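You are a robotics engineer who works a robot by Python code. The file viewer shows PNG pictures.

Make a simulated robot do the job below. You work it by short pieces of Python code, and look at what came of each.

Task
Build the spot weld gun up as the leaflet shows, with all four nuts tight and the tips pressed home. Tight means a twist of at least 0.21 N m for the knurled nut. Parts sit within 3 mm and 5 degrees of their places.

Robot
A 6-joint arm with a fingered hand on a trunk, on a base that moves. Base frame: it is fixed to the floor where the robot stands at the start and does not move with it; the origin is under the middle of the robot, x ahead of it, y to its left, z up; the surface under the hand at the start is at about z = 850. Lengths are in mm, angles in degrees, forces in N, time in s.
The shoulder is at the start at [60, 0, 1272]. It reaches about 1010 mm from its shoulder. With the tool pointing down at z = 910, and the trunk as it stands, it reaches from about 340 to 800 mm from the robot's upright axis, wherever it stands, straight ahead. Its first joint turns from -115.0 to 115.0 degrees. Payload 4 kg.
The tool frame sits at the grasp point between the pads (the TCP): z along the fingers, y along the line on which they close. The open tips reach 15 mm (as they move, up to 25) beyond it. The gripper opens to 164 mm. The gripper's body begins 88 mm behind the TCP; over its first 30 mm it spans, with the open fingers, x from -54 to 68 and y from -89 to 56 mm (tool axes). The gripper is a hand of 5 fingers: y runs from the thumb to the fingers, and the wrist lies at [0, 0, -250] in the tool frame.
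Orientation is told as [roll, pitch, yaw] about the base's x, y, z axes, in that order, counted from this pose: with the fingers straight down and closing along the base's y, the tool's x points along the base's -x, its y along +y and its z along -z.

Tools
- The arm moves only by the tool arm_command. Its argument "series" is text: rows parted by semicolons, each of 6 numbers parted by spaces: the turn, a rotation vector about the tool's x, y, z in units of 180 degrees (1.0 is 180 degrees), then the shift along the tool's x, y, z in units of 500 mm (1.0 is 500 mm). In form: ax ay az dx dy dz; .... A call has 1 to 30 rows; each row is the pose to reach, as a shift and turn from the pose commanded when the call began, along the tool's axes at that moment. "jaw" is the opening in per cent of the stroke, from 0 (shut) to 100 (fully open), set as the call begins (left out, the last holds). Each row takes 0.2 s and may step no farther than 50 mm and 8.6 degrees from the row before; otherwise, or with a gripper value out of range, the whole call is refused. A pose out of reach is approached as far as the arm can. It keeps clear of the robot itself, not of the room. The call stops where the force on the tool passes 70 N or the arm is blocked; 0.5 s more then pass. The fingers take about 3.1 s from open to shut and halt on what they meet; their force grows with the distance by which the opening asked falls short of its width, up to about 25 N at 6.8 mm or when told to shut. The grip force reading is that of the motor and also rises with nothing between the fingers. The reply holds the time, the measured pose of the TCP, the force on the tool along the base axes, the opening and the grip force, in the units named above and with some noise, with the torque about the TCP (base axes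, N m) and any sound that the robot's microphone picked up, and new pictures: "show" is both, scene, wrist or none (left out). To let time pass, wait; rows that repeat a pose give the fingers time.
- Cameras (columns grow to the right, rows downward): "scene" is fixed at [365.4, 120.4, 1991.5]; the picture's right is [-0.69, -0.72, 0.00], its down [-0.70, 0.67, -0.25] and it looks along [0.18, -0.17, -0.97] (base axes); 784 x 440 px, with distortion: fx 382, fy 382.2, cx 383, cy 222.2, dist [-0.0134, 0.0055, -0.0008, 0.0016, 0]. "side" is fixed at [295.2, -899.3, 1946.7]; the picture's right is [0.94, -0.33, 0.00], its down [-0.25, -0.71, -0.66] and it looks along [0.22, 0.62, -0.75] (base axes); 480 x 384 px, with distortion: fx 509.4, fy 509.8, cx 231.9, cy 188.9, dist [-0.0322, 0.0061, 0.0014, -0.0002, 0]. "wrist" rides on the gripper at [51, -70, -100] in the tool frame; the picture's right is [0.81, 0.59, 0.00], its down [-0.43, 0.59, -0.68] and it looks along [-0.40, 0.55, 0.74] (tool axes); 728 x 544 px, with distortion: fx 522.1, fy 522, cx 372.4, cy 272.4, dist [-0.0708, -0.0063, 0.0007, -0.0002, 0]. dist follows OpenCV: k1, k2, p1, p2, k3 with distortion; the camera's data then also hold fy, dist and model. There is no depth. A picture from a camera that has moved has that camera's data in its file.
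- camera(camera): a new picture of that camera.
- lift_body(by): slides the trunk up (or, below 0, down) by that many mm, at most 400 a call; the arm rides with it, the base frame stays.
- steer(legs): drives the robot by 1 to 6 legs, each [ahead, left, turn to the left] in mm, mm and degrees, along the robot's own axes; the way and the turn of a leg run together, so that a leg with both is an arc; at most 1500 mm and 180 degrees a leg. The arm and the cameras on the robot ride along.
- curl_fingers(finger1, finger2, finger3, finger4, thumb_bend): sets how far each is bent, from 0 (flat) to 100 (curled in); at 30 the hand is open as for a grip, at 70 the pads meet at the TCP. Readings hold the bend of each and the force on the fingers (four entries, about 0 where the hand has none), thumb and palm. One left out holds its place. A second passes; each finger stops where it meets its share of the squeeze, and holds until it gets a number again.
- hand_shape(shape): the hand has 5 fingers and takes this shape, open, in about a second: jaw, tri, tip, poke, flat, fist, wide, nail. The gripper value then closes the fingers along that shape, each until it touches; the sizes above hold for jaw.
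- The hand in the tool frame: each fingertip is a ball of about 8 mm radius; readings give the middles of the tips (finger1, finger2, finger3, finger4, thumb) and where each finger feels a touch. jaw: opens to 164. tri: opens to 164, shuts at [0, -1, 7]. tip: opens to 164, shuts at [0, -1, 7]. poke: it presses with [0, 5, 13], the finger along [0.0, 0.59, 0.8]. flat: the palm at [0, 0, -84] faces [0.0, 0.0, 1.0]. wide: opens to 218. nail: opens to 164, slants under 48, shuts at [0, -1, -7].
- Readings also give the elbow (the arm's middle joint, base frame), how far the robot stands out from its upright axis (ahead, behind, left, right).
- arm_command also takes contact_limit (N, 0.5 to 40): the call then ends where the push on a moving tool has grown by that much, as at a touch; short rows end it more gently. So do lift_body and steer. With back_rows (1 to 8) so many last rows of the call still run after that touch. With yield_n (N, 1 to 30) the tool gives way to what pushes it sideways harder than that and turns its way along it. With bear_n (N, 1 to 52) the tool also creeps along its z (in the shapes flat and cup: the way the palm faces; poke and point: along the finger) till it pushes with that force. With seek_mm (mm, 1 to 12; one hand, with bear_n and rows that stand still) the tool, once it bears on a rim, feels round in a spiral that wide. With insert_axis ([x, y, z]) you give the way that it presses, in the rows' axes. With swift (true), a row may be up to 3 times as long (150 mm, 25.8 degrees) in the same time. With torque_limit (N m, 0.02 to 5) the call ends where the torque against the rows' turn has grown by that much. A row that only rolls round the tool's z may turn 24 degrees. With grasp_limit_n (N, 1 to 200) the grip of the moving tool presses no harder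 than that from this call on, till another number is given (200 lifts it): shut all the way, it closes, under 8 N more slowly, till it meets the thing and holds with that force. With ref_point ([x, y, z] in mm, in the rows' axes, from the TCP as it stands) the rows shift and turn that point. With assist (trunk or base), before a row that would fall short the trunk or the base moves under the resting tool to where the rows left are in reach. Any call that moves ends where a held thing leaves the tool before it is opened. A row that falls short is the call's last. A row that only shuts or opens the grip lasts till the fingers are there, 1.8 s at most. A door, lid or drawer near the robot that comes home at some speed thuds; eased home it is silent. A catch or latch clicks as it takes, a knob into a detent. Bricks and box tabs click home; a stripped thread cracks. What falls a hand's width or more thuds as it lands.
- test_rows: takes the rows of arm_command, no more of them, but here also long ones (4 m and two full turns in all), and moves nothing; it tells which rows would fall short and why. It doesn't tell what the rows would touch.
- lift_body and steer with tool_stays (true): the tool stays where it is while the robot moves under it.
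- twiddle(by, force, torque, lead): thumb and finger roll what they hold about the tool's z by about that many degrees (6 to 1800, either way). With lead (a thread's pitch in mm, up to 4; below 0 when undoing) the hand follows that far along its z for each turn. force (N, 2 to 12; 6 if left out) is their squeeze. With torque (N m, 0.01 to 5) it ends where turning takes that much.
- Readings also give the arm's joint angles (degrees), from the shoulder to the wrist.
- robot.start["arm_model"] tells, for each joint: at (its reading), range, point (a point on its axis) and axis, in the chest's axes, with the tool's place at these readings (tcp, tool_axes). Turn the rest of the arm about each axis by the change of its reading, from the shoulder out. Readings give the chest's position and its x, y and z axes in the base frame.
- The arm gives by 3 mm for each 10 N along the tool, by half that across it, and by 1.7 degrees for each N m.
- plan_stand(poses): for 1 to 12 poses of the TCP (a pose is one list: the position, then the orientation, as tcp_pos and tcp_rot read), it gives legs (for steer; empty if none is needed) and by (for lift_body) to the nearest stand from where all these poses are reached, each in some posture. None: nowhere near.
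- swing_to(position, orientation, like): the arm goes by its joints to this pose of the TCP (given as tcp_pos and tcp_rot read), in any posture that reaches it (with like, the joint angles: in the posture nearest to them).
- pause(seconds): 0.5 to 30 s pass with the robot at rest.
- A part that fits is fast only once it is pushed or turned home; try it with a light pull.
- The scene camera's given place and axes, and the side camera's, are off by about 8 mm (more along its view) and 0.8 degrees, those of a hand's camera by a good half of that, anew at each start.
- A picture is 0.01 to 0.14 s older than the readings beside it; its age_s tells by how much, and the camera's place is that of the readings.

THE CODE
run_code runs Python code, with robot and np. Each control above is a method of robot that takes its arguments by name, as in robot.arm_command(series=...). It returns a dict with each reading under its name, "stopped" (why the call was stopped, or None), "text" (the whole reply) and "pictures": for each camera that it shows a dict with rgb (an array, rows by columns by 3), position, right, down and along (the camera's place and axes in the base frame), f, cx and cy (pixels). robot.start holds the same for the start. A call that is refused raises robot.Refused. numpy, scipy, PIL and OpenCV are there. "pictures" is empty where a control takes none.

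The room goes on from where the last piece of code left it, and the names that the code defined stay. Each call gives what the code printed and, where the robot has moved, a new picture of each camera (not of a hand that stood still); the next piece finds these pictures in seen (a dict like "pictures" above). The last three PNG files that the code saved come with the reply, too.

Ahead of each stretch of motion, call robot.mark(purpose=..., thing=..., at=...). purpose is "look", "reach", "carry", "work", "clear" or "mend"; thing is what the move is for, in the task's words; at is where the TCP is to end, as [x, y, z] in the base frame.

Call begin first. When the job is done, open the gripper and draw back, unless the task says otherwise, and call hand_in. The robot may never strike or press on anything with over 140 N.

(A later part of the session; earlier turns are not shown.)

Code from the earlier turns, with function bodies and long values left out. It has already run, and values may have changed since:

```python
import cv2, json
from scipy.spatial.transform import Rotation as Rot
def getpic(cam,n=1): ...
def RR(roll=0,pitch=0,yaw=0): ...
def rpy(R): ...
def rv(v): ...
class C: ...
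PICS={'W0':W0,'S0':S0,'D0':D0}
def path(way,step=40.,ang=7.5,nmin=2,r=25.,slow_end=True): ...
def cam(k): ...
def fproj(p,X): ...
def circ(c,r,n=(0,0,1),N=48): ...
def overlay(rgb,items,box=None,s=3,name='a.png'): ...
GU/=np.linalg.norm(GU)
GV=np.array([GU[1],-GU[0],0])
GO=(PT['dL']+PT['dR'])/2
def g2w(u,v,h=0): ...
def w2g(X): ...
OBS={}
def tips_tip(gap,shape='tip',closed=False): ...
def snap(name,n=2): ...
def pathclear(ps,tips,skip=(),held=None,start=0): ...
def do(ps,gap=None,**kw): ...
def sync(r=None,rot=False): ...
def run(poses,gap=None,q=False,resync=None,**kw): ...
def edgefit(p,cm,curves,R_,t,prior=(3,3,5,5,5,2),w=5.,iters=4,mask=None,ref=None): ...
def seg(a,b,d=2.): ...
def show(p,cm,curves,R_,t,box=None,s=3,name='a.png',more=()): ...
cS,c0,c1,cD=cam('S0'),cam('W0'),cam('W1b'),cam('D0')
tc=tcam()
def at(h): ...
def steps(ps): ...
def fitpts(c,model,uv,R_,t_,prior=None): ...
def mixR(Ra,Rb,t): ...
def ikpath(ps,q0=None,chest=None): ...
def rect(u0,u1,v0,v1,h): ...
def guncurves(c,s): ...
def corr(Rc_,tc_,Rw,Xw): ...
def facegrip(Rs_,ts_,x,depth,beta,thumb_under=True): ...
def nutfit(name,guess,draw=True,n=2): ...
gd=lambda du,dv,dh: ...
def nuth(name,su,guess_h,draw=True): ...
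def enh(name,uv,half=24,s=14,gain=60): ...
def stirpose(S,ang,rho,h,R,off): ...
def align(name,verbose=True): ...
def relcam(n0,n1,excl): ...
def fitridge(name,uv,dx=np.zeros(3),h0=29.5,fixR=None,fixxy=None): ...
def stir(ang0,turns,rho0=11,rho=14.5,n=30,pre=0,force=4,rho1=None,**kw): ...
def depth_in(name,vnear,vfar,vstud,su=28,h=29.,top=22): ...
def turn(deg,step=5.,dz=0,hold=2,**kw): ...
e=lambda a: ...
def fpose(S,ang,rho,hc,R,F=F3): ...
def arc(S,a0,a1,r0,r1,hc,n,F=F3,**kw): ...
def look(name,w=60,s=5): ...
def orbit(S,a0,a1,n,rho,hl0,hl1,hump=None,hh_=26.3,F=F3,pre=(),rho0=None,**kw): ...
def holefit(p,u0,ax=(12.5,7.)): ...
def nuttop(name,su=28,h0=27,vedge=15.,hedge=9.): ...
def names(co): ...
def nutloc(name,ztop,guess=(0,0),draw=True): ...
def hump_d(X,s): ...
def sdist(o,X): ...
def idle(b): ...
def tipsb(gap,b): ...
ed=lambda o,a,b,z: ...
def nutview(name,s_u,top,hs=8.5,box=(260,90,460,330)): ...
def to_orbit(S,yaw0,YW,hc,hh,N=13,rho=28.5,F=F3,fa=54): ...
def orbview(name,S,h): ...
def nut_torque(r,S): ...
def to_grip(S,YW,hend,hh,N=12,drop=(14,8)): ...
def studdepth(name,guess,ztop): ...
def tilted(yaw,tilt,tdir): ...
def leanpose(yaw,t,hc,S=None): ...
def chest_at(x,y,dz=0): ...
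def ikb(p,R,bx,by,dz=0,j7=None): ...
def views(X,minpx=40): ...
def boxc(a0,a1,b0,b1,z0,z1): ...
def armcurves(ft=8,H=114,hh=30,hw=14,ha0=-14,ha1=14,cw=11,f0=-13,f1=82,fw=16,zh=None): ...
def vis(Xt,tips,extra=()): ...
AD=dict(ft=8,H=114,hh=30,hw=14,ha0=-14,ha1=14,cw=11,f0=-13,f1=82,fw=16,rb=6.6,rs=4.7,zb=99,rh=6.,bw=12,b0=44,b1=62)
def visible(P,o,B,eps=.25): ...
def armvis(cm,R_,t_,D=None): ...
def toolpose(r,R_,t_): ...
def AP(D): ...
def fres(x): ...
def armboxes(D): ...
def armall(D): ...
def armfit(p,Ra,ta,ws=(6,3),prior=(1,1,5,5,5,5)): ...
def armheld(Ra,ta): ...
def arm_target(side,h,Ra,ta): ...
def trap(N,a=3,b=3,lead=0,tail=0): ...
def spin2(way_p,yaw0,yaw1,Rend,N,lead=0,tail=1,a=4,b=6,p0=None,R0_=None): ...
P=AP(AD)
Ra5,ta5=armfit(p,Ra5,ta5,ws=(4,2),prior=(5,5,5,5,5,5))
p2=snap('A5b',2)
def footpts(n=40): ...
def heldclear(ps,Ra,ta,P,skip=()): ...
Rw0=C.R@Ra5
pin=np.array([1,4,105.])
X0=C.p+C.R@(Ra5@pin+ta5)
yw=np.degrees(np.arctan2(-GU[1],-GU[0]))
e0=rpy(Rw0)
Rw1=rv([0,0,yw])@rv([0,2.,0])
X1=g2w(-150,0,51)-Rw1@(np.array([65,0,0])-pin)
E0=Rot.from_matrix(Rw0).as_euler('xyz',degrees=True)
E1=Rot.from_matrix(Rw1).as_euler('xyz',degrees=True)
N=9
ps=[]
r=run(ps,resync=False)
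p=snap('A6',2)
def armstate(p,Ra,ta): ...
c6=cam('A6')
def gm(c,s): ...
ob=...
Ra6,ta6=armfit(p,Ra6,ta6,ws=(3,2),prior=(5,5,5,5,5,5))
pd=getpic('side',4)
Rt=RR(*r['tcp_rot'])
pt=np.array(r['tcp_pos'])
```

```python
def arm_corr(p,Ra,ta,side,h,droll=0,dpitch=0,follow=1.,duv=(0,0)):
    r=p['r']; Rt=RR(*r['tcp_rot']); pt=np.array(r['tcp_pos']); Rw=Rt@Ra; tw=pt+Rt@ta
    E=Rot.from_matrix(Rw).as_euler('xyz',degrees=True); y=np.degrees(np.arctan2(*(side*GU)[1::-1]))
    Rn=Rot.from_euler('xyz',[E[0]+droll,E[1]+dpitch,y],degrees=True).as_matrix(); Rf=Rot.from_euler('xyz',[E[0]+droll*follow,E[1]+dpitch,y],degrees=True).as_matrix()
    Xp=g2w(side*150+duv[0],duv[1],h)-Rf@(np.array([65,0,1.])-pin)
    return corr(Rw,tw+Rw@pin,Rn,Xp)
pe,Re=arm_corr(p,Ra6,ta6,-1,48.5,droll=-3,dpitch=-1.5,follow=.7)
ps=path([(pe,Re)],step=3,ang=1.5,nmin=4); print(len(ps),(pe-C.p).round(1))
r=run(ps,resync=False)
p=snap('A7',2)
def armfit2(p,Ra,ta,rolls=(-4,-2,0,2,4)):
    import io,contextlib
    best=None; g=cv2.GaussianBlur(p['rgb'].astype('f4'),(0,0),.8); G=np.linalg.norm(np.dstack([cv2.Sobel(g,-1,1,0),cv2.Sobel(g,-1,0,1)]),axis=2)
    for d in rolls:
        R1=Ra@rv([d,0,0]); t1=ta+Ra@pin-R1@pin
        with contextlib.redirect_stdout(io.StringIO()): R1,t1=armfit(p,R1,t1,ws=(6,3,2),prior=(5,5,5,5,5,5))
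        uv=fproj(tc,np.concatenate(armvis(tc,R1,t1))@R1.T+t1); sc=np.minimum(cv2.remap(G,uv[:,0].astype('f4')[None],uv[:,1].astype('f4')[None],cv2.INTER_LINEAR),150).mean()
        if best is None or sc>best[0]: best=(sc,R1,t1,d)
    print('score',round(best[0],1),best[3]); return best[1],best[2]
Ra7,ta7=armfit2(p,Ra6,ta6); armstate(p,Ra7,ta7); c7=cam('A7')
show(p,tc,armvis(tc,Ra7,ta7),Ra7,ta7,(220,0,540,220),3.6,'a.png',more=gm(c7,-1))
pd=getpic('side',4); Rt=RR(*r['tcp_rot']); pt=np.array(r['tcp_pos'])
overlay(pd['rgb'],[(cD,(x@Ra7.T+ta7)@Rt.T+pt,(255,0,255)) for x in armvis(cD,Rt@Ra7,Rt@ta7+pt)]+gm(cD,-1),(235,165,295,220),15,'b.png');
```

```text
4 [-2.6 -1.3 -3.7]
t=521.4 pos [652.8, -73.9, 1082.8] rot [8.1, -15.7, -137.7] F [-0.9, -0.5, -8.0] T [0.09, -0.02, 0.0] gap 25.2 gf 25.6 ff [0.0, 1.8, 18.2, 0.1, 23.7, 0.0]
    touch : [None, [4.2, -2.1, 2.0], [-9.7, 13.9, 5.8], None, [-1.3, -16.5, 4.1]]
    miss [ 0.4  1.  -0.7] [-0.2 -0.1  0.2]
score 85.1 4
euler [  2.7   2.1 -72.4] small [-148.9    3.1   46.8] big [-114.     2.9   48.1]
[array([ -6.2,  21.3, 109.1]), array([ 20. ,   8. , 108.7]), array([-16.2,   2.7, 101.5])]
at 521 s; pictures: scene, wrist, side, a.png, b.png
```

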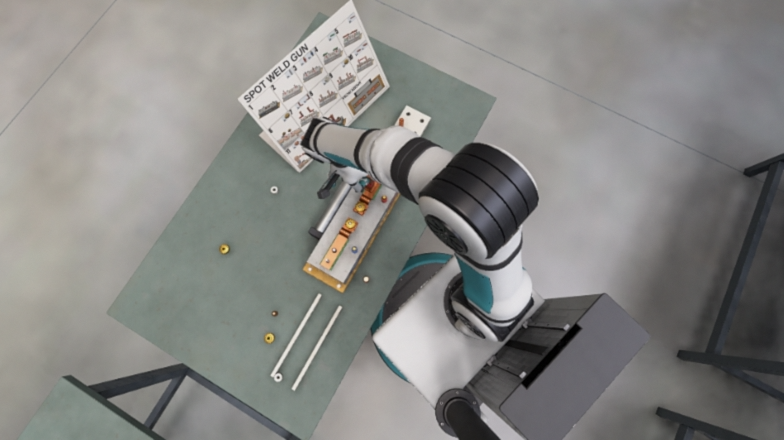

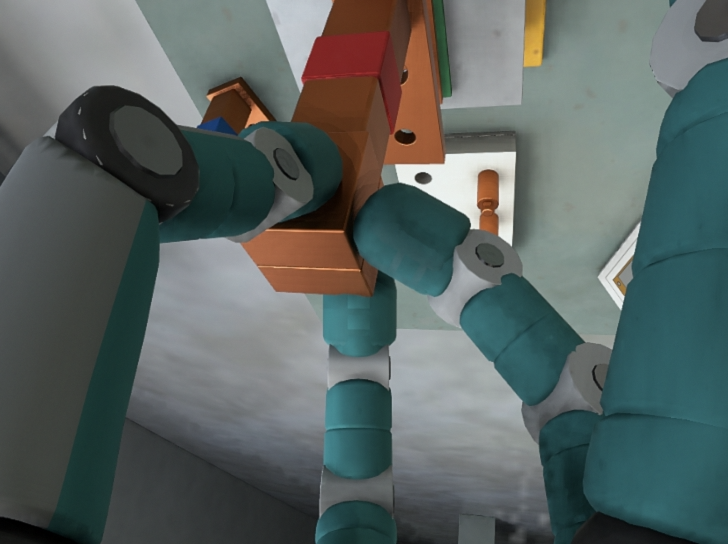

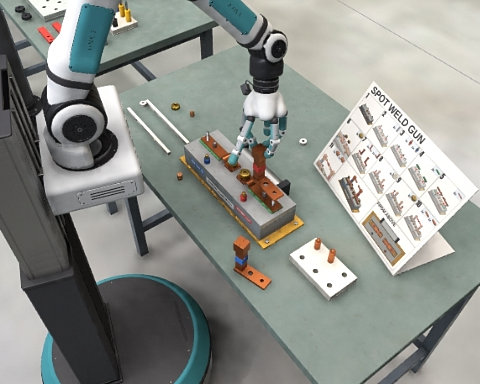

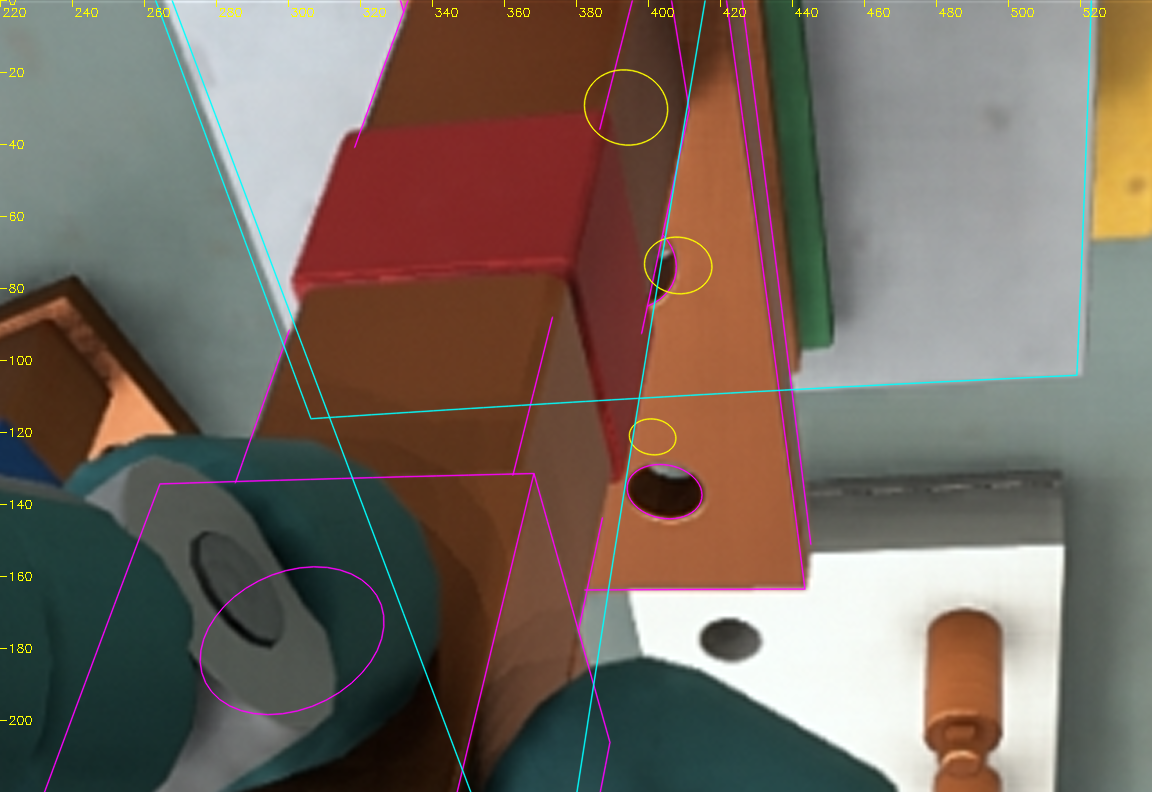

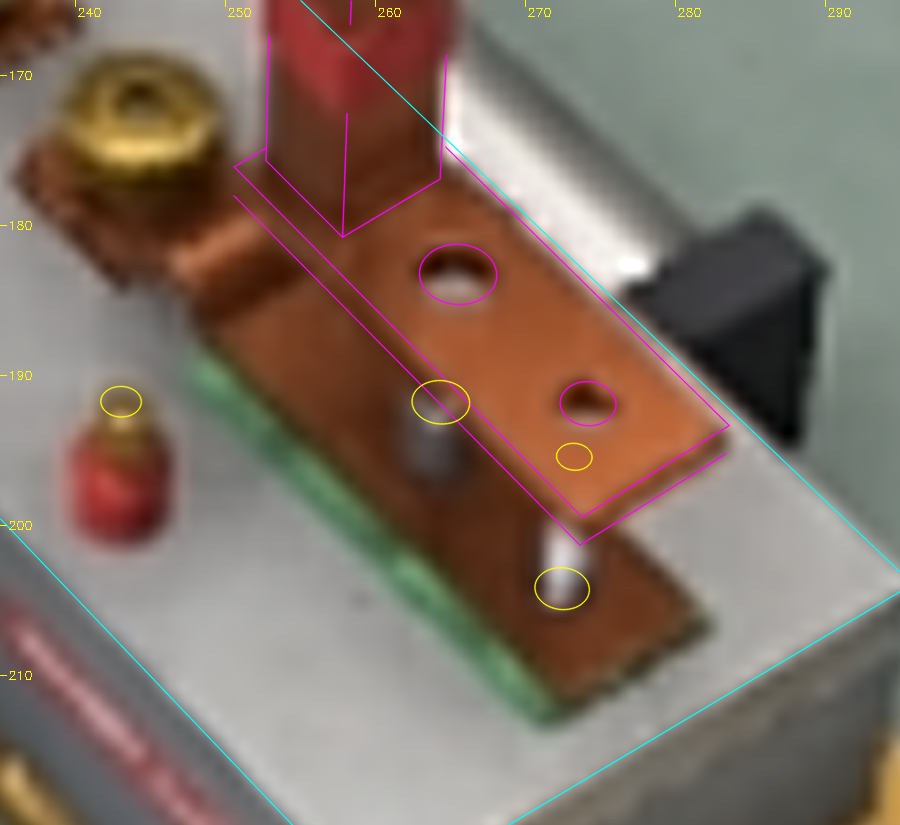

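```python
def gunoff(name,curves,w=4):
    p_=PICS[name]; c_=cam(name)
    R_,t_=edgefit(p_,c_,[x-g2w(-150,0,0)*0-GO for x in curves],np.eye(3),GO.copy(),prior=(.01,.01,.01,3,3,.3),w=w)
    d=t_-GO; return np.array([d@GU,d@GV,d[2]]).round(2)
cv=[seg(g2w(-180,55,0),g2w(-110,55,0)),seg(g2w(-180,54,0),g2w(-180,22,0)),seg(g2w(-175,-65,0),g2w(-110,-65,0)),seg(g2w(-168,19,4),g2w(-120,19,4))]
off=gunoff('A7',cv); print(off)
pe,Re=arm_corr(p,Ra7,ta7,-1,47.5,duv=off[:2]); print((pe-C.p).round(1))
d=pe-C.p
ps=[(C.p+d*.5,mixR(C.R,Re,.5)),(pe,Re),(pe-[0,0,.5],Re)]+[(pe-[0,0,z],Re) for z in(2,4,6.5,9.5,13,17)]
r=run(ps,resync=False,contact_limit=3)
p=snap('A8',2); Ra8,ta8=armfit2(p,Ra7,ta7); armstate(p,Ra8,ta8); c8=cam('A8')
show(p,tc,armvis(tc,Ra8,ta8),Ra8,ta8,(220,0,540,220),3.6,'a.png',more=gm(c8,-1))
```

```text
edgefit n 93 rot [0. 0. 0.] t [619.14   4.96 922.84] med 0.27 sd [0.01 0.01 0.01 0.11 0.38 0.36]
[-0.68  0.94 -0.64]
[-1.1 -2.2 -0.3]
t=523.7 pos [649.9, -76.3, 1064.0] rot [7.9, -15.5, -138.1] F [-0.4, -0.5, -7.6] T [0.11, -0.03, 0.0] gap 25.1 gf 24.8 ff [0.0, 1.6, 18.4, 0.0, 24.1, 0.0]
    touch : [None, [4.7, -1.9, 3.1], [-10.2, 14.3, 4.5], None, [-0.6, -15.4, 3.6]]
    miss [-1.5  0.8 -2.2] [ 0.1 -0.1  0.2]
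score 86.8 -2
euler [  2.9   2.2 -73.1] small [-149.8   -0.8   28. ] big [-114.8   -0.7   29.4]
[array([ -5.9,  21.3, 109. ]), array([ 20.3,   8.1, 108.5]), array([-15.9,   2.6, 101.4])]
at 524 s; pictures: scene, wrist, side, a.png
```

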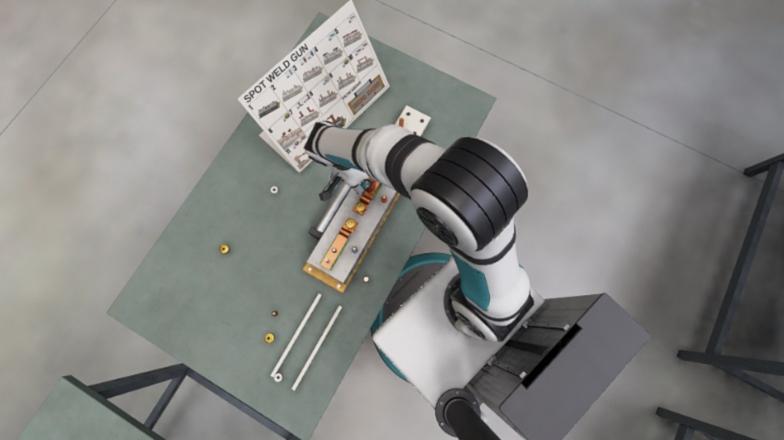

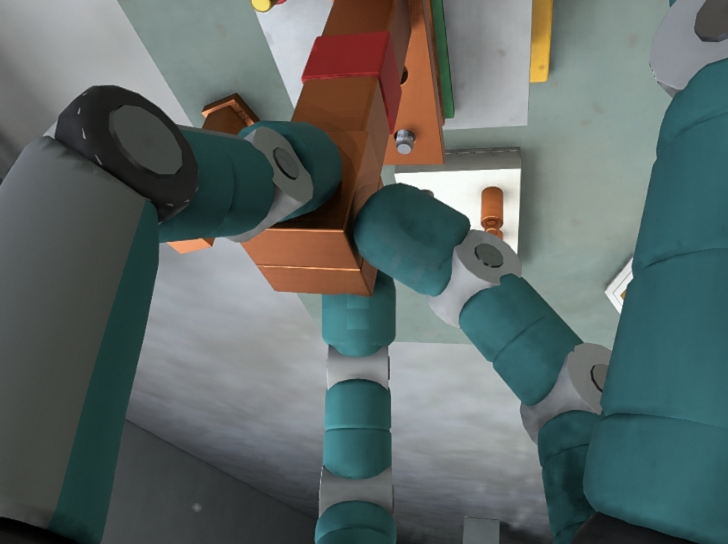

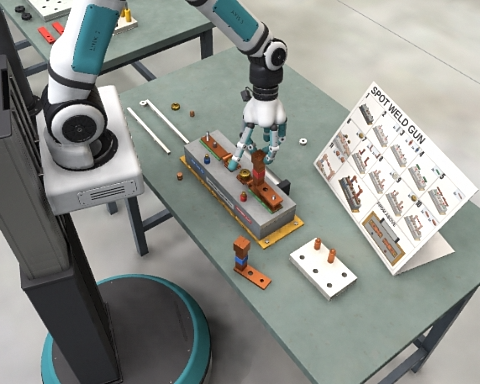

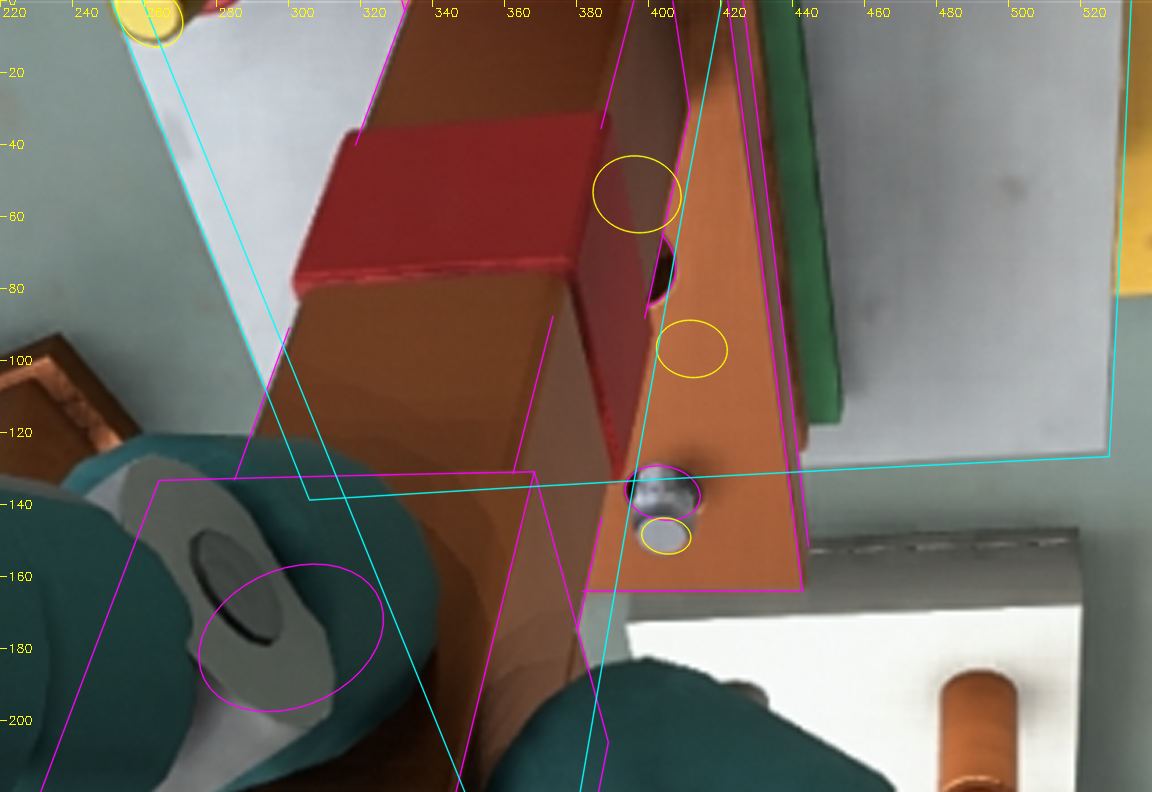

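```python
robot.mark(purpose="carry",thing="red arm",at=list((C.p-[0,0,21]).round()))
Rt=RR(*r['tcp_rot']); Rw=Rt@Ra8; E=Rot.from_matrix(Rw).as_euler('xyz',degrees=True); D=Rot.from_matrix(rv([0,0,yw])@Rw.T).as_rotvec(degrees=True)
piv=C.p+C.R@(Ra8@[47,0,4]+ta8); ps=[]
for z,q in zip((2,4.5,7.5,11,14,17,19.5,21.5,23,24.5),(0,0,.1,.3,.55,.8,1,1,1,1)):
    Dq=rv(D*q); ps.append((piv+Dq@(C.p-piv)-[0,0,z]+GV*.3,Dq@C.R))
r=run(ps,resync=False,contact_limit=7)
p=snap('A9',2); Ra9,ta9=armfit2(p,Ra8,ta8); armstate(p,Ra9,ta9); c9=cam('A9')
show(p,tc,armvis(tc,Ra9,ta9),Ra9,ta9,(220,0,540,220),3.6,'a.png',more=gm(c9,-1))
```

```text
t=526.1 pos [655.6, -70.2, 1044.5] rot [8.4, -19.0, -138.1] F [-0.1, -0.6, -7.1] T [0.11, -0.03, -0.01] gap 25.6 gf 25.2 ff [0.0, 0.7, 18.5, 0.0, 26.0, 0.1]
   STOPPED: stopped in row 10: the force on the tool changed by as much as was asked; the commanded pose now lies on the row's line, as far along as the tool got
    touch : [None, [3.7, -2.0, 0.4], [-11.6, 13.0, 5.1], None, [-1.0, -16.6, 6.2]]
    miss [0.4 1.4 5.1] [ 0.3  0.1 -0.1]
score 85.9 -2
euler [  0.3  -0.2 -73.7] small [-149.8    0.4   11.6] big [-114.8    1.    11.5]
[array([ -5.9,  21.6, 108.9]), array([ 20.4,   8.2, 109.3]), array([-15.8,   2.8, 100.9])]
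at 526 s; pictures: scene, wrist, side, a.png
```

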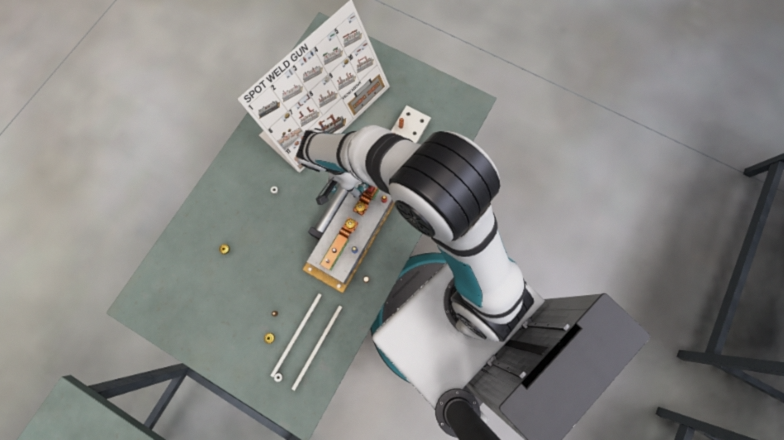

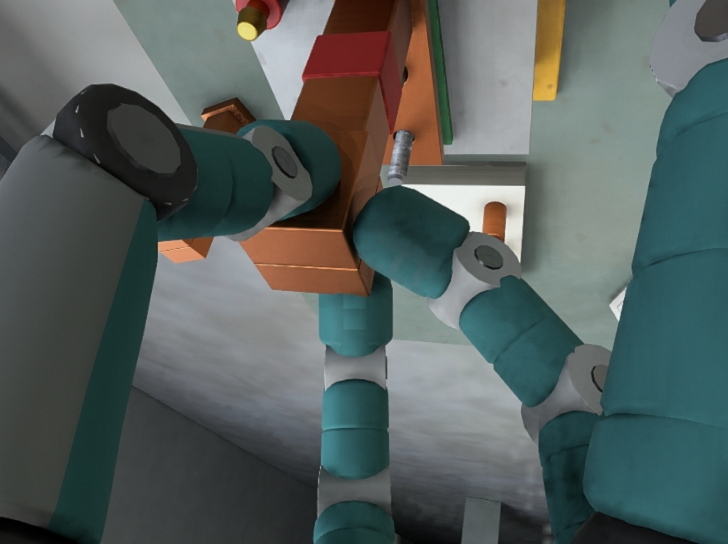

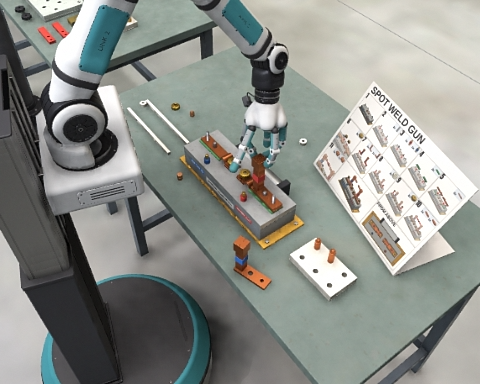

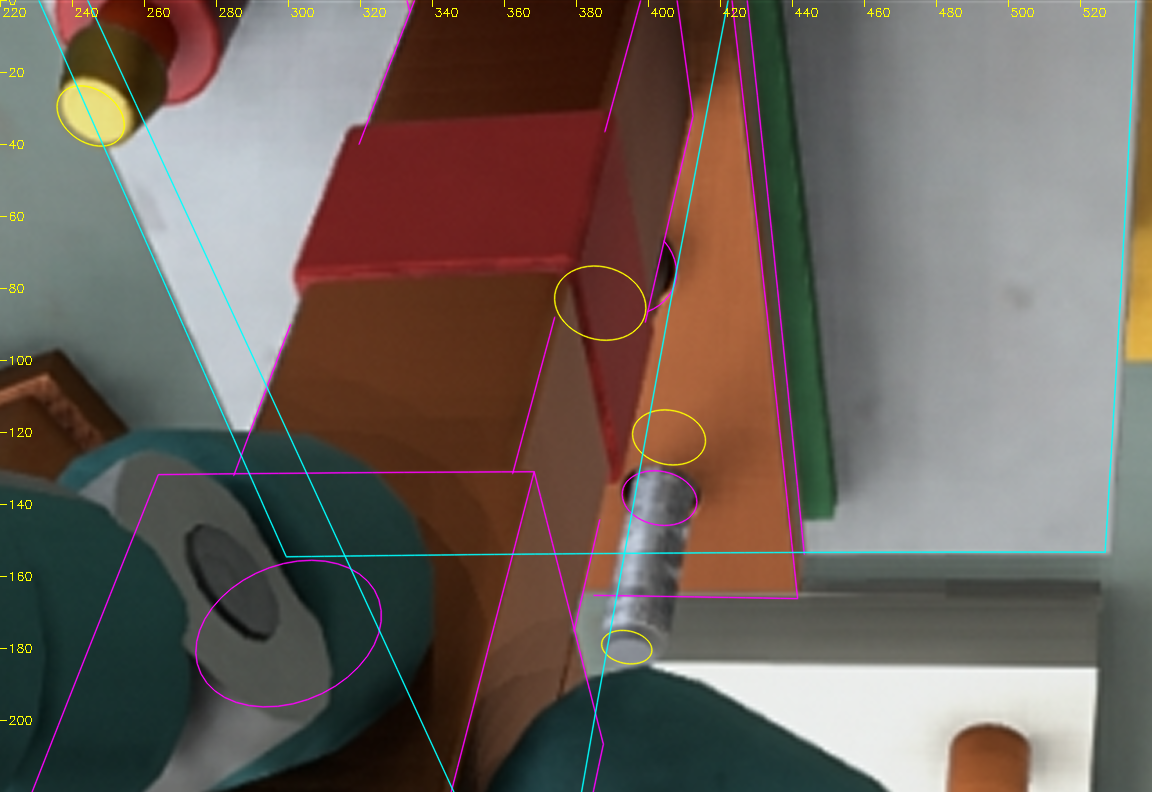

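```python
sync(rot=True)
r=run([(C.p-[0,0,z],C.R) for z in(1.5,3,4,4)],resync=False)
p=snap('A10',2); Ra9,ta9=armfit2(p,Ra9,ta9,rolls=(0,)); armstate(p,Ra9,ta9)
```

```text
t=527.4 pos [655.4, -70.1, 1044.2] rot [8.3, -19.0, -138.0] F [0.9, 0.2, 2.6] T [0.16, 0.12, -0.01] gap 25.3 gf 24.8 ff [0.0, 0.6, 19.8, 0.0, 30.0, 0.0]
    touch : [None, [4.1, -2.8, 0.0], [-10.6, 12.2, 4.6], None, [-0.9, -17.1, 6.5]]
    miss [-0.3 -0.4  1.7] [0.1 0.1 0.1]
score 85.6 0
euler [  0.4   0.2 -73.6] small [-149.6    0.7   11.1] big [-114.6    1.2   11.2]
[array([ -6.3,  21.5, 108.7]), array([ 19.9,   8. , 109.2]), array([-16.3,   2.7, 100.7])]
at 527 s; pictures: scene, wrist, side
```

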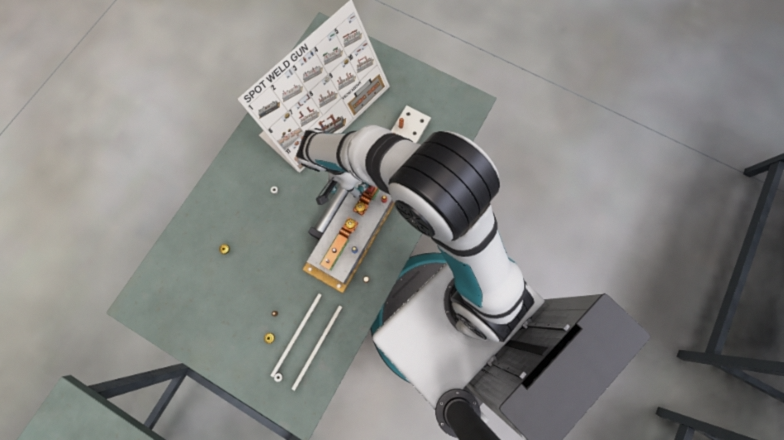

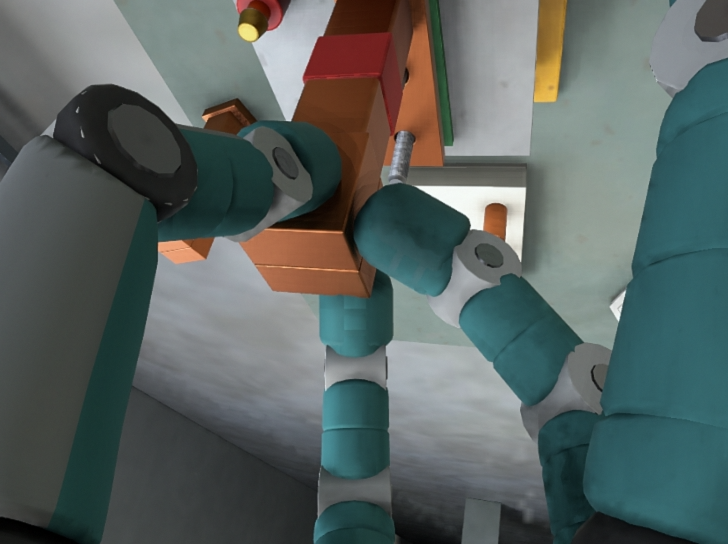

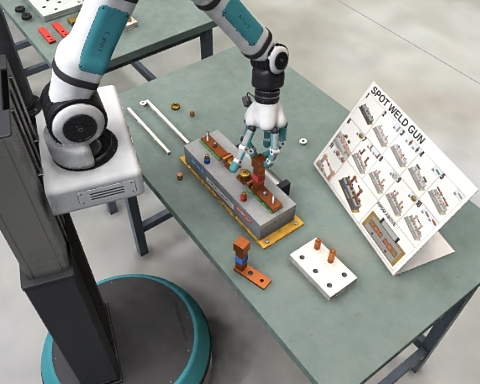

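```python
ga=np.degrees(np.arctan2(GV[1],GV[0]))
def addarm(s,nm):
    OBS[nm+'foot']=('b',g2w(s*120.5,0,0)[:2],ga,16,47.5,GO[2]+9,GO[2]+17)
    OBS[nm+'col']=('b',g2w(s*86,0,0)[:2],ga,12,12,GO[2]+9,GO[2]+95)
    OBS[nm+'head']=('b',g2w(s*86,0,0)[:2],ga,14,15,GO[2]+93,GO[2]+123.5)
addarm(-1,'R')
bdir=np.degrees(np.arctan2(-298.5+245.47,574.45-539.4)); OBS['armB']=('b',np.array([539.4,-245.5]),bdir,15,14,850,964.7)
robot.mark(purpose="clear",thing="red arm",at=list((C.p+[0,0,35]).round()))
sync(rot=True); pc=C.p.copy(); Rc0=C.R.copy()
pre=[(pc,Rc0)]*4+[(pc+[0,0,3],Rc0),(pc+[0,0,12],Rc0),(pc+[0,0,26],Rc0)]
yb=bdir-135; Rg=RR(0,0,yb); pg=np.array([539.4,-245.5,954.3])-Rg@np.array([0,3.3,0]); ph=pg+[0,0,42]
ps=pre+spin2([pc+[-5,-10,55],[580,-180,1085],ph+[0,0,35],ph],rpy(Rc0)[2],yb,Rg,13,a=1.2,b=4,p0=pre[-1][0],R0_=Rc0)
print(steps(ps),pathclear(ps,tips_tip(66),start=4),ikpath(ps)[-1].round())
```

```text
(np.float64(23.9), np.float64(6.0)) [(13.5, 'Rhead', 'f5.2', 4), (20.3, 'Rcol', 'f5.2', 4), (25.7, 'armB', 'f2.2', 19), (78.6, 'studR', 'f1.2', 15)] [ 36.  19.   0. 135.   0.  26.  66.   0.]
at 527 s; pictures: none, as the robot has not moved
```

```python
r=run(ps[:7],gap=66,resync=False)
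p=snap('A11',2)
robot.mark(purpose="reach",thing="blue arm",at=list(pg.round()))
r=do(ps[7:])
p=snap('B1',2)
Rb_=rv([0,0,bdir]); tb_=np.array([539.4,-245.5,850.2])-Rb_@np.array([1,0,0.])
Ra,ta=toolpose(p['r'],Rb_,tb_)
Ra,ta=armfit(p,Ra,ta,ws=(10,5,3),prior=(1,1,5,5,5,5))
show(p,tc,armvis(tc,Ra,ta),Ra,ta,(250,0,600,270),3.2,'a.png')
c=cam('A11'); Rw=rv([0,0,yw]); tw=g2w(-85,0,9)
overlay(PICS['A11']['rgb'],[(c,x@Rw.T+tw,(255,0,255)) for x in armvis(c,Rw,tw)]+gm(c,-1),(200,0,560,270),3.2,'b.png');
```

```text
t=531.3 pos [654.2, -70.2, 1066.0] rot [9.0, -19.2, -138.2] F [0.4, -1.1, 0.3] T [0.02, -0.02, -0.01] gap 67.5 gf 0.0 ff [0.0, 0.0, 0.1, 0.0, 0.0, 0.0]
    miss [-1.1  0.2 -3.5] [-0.6 -0.3  0. ]
t=534.2 pos [537.4, -243.2, 992.8] rot [0.4, 0.0, 168.8] F [0.1, 0.2, -0.5] T [-0.01, -0.01, 0.01] gap 67.5 gf 0.1 ff [0.0, 0.0, 0.0, 0.0, 0.1, 0.1]
    miss [-2.7 -0.9 -3.5] [-0.4  0.1  0.3]
edgefit n 419 rot [0.03 0.33 0.16] t [ -0.25  -0.84 142.94] med 0.3 sd [0.05 0.08 0.09 0.07 0.14 0.34]
edgefit n 395 rot [ 0.03 -0.06 -0.02] t [ -0.28  -0.84 142.89] med 0.25 sd [0.06 0.08 0.09 0.07 0.13 0.31]
edgefit n 394 rot [-0.   -0.02 -0.04] t [ -0.3   -0.83 142.87] med 0.26 sd [0.06 0.07 0.09 0.07 0.13 0.3 ]
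at 534 s; pictures: scene, wrist, side, a.png, b.png
```

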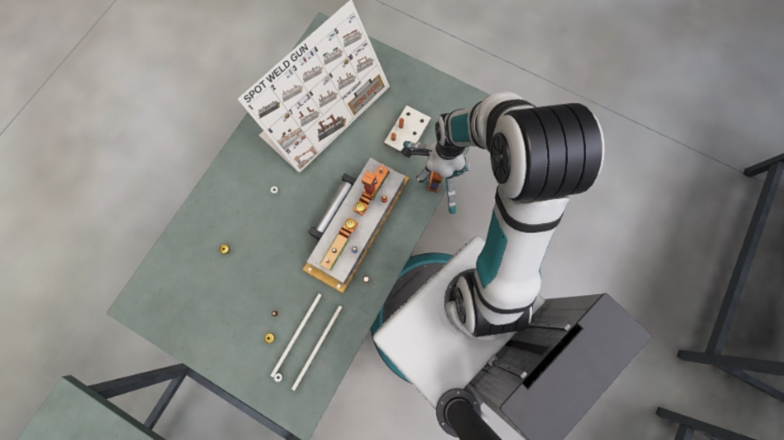

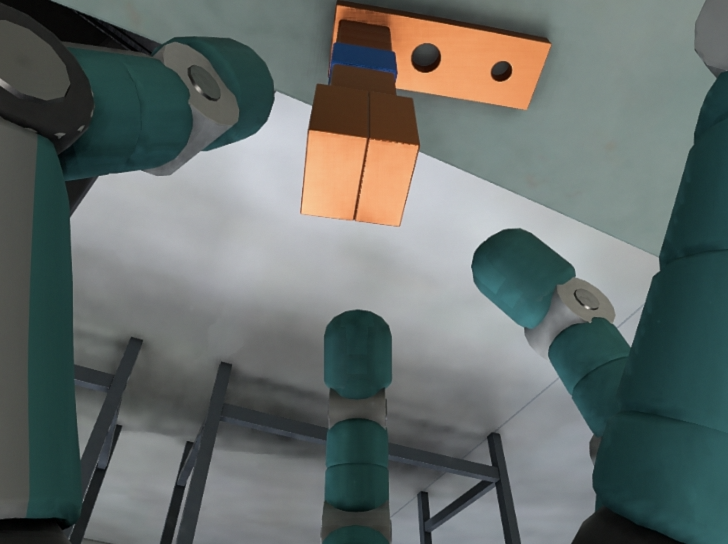

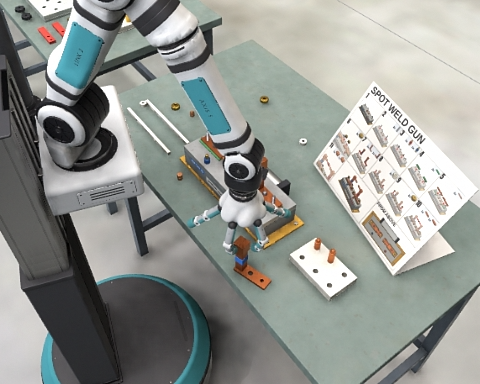

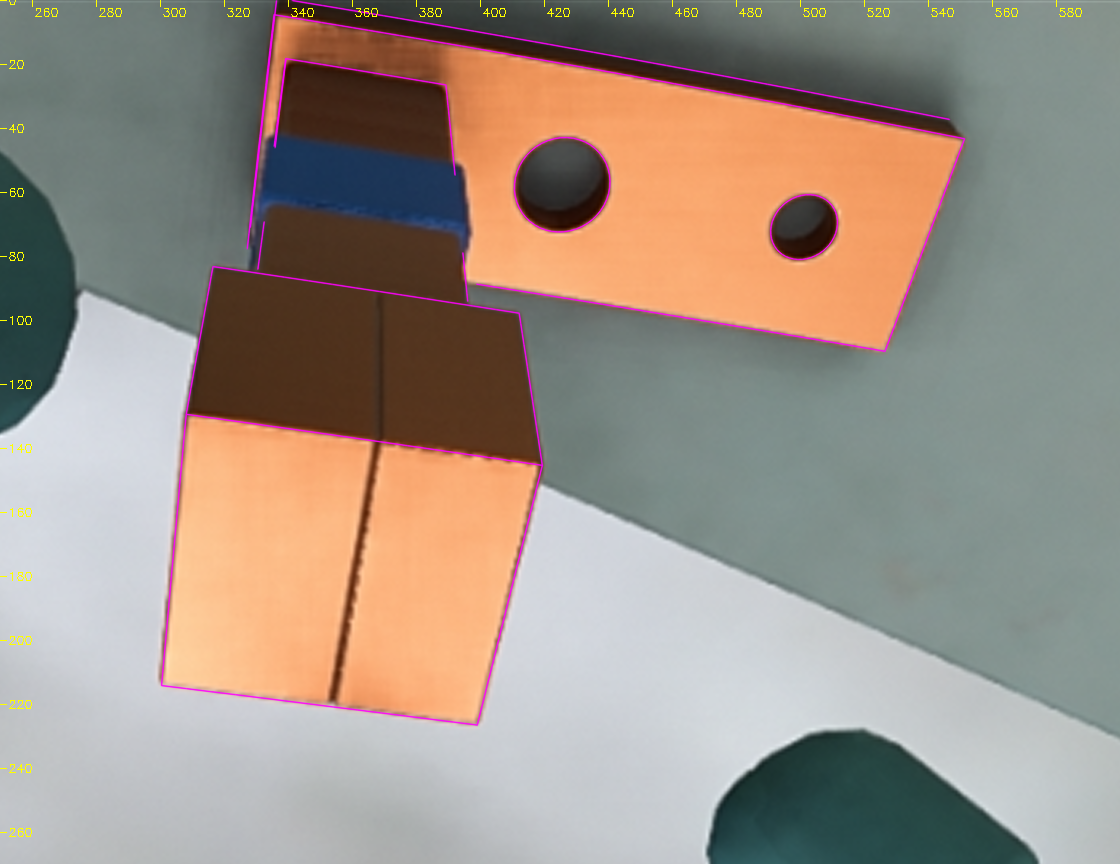

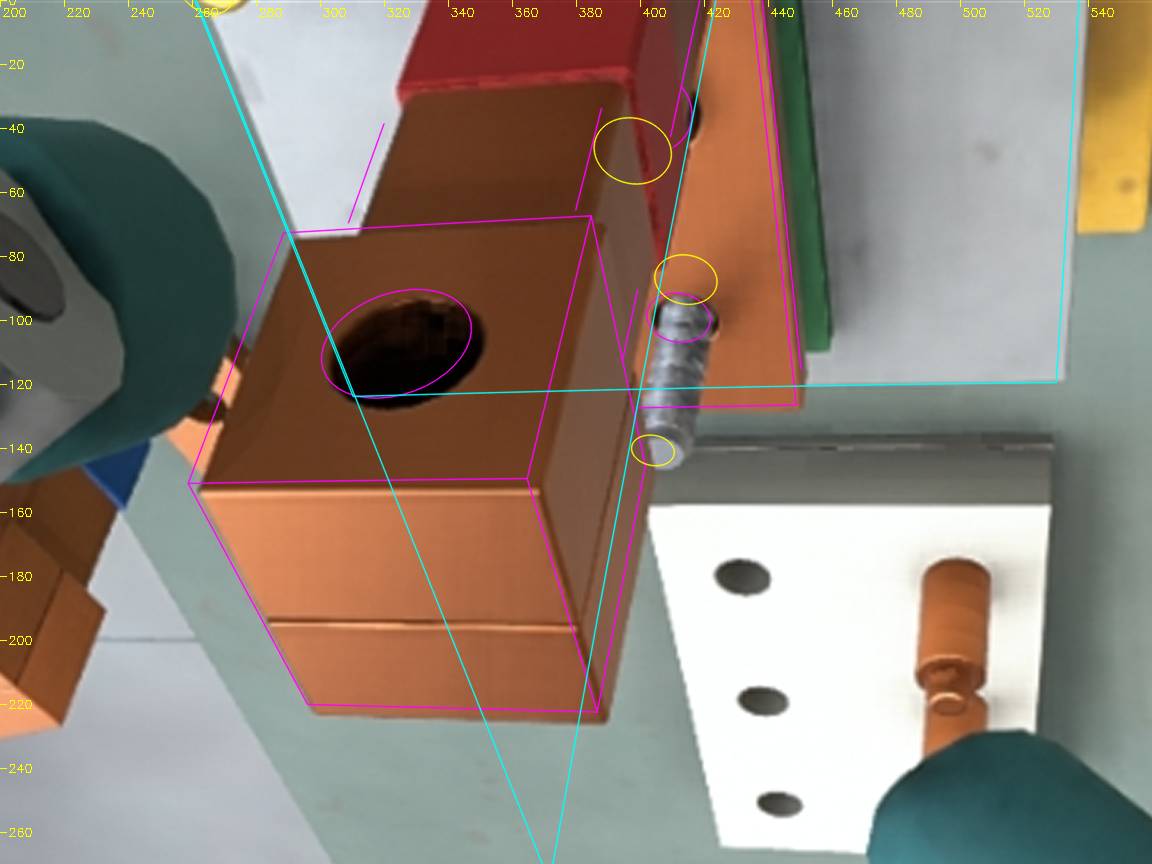

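```python
sync(rot=True)
hd=Ra@np.array([1,0,98.])+ta; dyaw=np.degrees(np.arctan2(Ra[1,0],Ra[0,0]))-45; print(hd.round(1),dyaw)
Rg=RR(0,0,rpy(C.R@rv([0,0,dyaw]))[2]); pg=C.p+C.R@hd-Rg@np.array([0,3.0,6.5])
ps=path([(np.r_[pg[:2],pg[2]+26],Rg),(pg,Rg)],step=14,r=6)
r=do(ps,gap=54,resync=False)
p=snap('B2',2); Ra2,ta2=armfit(p,rv([0,0,-dyaw])@Ra,np.array([-.7,2.3,104.5]))
hd=Ra2@np.array([1,0,98.])+ta2; print(hd.round(2),np.degrees(np.arctan2(Ra2[1,0],Ra2[0,0])))
assert np.linalg.norm(hd-[0,3,6.5])<4
pc=C.p+C.R@(hd-[0,3,6.5])*.8
r=run([(pc,C.R)]*3,gap=0,grasp_limit_n=25,resync=False)
p=snap('B3',2); Ra3,ta3=armfit(p,Ra2,ta2)
print((Ra3@np.array([1,0,98.])+ta3).round(2),Ra3.round(3)); armstate(p,Ra3,ta3)
```

```text
[-0.   0.7 44.9] 0.4384143848717983
t=535.7 pos [541.4, -242.3, 955.5] rot [0.0, 0.0, 168.2] F [0.4, 0.9, -0.9] T [-0.02, -0.01, -0.01] gap 54.4 gf 0.1 ff [0.0, 0.1, 0.1, 0.1, 0.0, 0.0]
    miss [ 3.6 -1.1  1.1] [ 0.   0.  -0.2]
edgefit n 406 rot [-0.3 -0.2  0. ] t [ -2.71   2.13 106.08] med 0.28 sd [0.06 0.08 0.08 0.06 0.11 0.22]
edgefit n 406 rot [0.   0.04 0.02] t [ -2.69   2.14 106.15] med 0.26 sd [0.05 0.07 0.09 0.06 0.11 0.22]
[-2.13  3.12  8.15] 45.0168365477296
t=537.4 pos [538.9, -241.7, 953.9] rot [0.1, 0.1, 168.2] F [1.4, -1.0, 0.2] T [-0.07, -0.03, -0.04] gap 30.9 gf 19.5 ff [0.1, 10.2, 8.1, 0.0, 13.4, 0.1]
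    mean force : [0.24, -0.77, 0.28]
    touch : [None, [10.1, 14.5, 6.6], [-9.1, 14.8, 6.5], None, [-1.3, -16.5, 5.3]]
    miss [ 2.8 -0.7  0.8] [-0.1 -0.1 -0.2]
edgefit n 391 rot [ 0.04  0.05 -0.58] t [ -1.1    2.73 103.96] med 0.26 sd [0.06 0.07 0.09 0.06 0.11 0.21]
edgefit n 391 rot [ 0.    0.01 -0.01] t [ -1.11   2.74 103.98] med 0.26 sd [0.06 0.07 0.09 0.06 0.12 0.22]
[-0.64  3.77  5.99] [[ 0.71  0.7  -0.  ]
 [ 0.7  -0.71  0.  ]
 [ 0.   -0.   -1.  ]]
euler [  0.2  -0.1 -56.2] small [-277.  -132.3  -73.4] big [-243.4 -142.3  -73.5]
[array([21.2,  0.2, 97. ]), array([  1.6, -19.3,  98.4]), array([-15.9,  18.9,  97.6])]
at 537 s; pictures: scene, wrist, side
```

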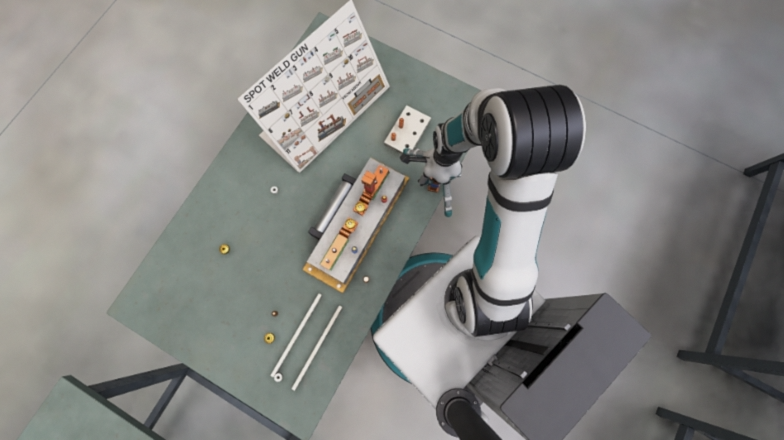

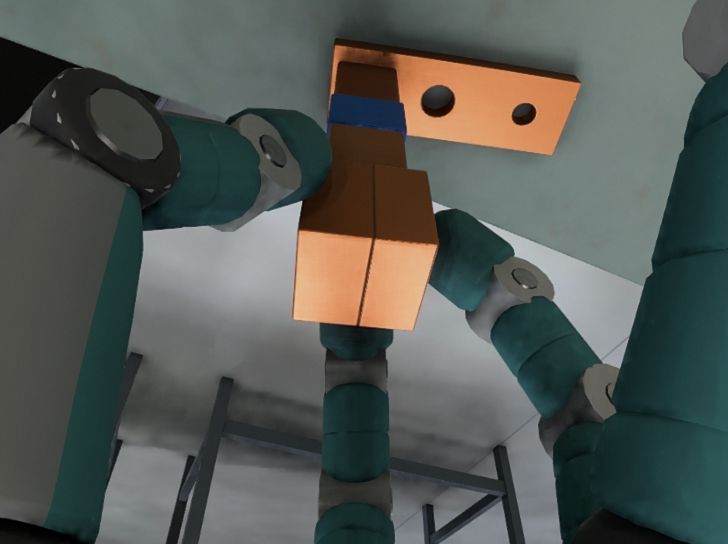

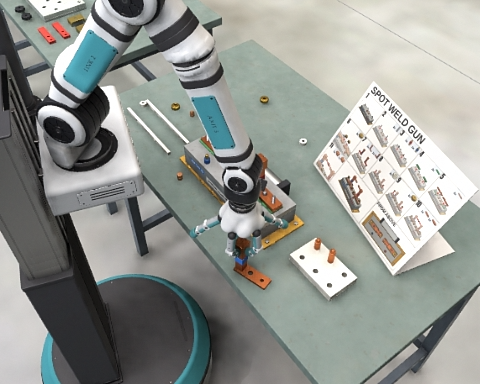

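```python
sync(rot=False)
robot.mark(purpose="carry",thing="blue arm",at=list(g2w(86,0,114).round()))
r=run([(C.p,C.R),(C.p+[0,0,2.5],C.R),(C.p+[0,0,8],C.R),(C.p+[1,0,17],C.R),(C.p+[2,1,26],C.R)],resync=False)
p=snap('B4',2); Ra4,ta4=armfit(p,Ra3,ta3,prior=(5,5,5,5,5,5))
print((Ra4@np.array([1,0,98.])+ta4).round(2)); armstate(p,Ra4,ta4)
OBS.pop('armB',None)
pe,Re=arm_target(1,52,Ra4,ta4); print(pe.round(1),rpy(Re))
ps=spin2([C.p+[2,3,85],g2w(-170,-100,172),g2w(-40,-75,178),pe+[0,0,16],pe+[0,0,2]],yb,rpy(Re)[2],Re,28)
print(steps(ps),pathclear(ps,tips_tip(31,closed=True),held=armheld(Ra4,ta4)),ikpath(ps)[::4].round())
```

```text
t=538.9 pos [539.8, -239.5, 978.3] rot [0.0, 0.0, 168.2] F [0.1, 0.6, -9.1] T [0.04, 0.04, -0.01] gap 29.3 gf 25.6 ff [0.0, 9.6, 16.4, 0.0, 15.1, 0.1]
    touch : [None, [5.7, 10.5, 4.1], [-13.3, 13.3, 6.4], None, [-1.3, -13.7, 3.0]]
    miss [-0.9  1.2 -1.6] [ 0.   0.  -0.2]
edgefit n 90 rot [ 2.31 -0.81 -1.78] t [ -2.04   1.58 106.2 ] med 0.93 sd [0.19 0.24 0.31 0.24 0.4  0.83]
edgefit n 94 rot [-0.05 -0.19 -0.14] t [ -1.49   0.82 104.38] med 0.93 sd [0.19 0.22 0.33 0.22 0.35 0.75]
[0.78 5.68 6.52]
euler [  1.2   2.3 -54.3] small [-272.3 -128.2  -52.2] big [-239.2 -139.3  -50.8]
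[array([ 11.7,   1.3, 100.1]), array([ -3.2, -19.4,  99. ]), array([-14.8,  16.4,  99.7])]
[ 590.4   81.9 1079.7] [  2.45   0.9  -30.27]
(np.float64(17.5), np.float64(6.5)) [(-14.8, 'Rcol', 'held', 13), (8.8, 'studL', 'held', 27), (14.4, 'Rhead', 'held', 14), (21.8, 'table', 'held', 0)] [[ 35.  21.   0. 135.  -0.  24.  65.   0.]
 [ 34.  13.   0. 135.  -0.  31.  43.   0.]
 [ 27.   4.   0. 136.  -0.  39.  23.   0.]
 [ 16.  -1.   0. 139.   0.  40.   8.   0.]
 [  5.  -3.   0. 141.   1.  40.  -7.   0.]
 [ -7.  -1.   0. 139.   2.  40. -23.   0.]
 [-15.   4.   0. 136.   3.  39. -42.   0.]]
at 539 s; pictures: scene, wrist, side
```

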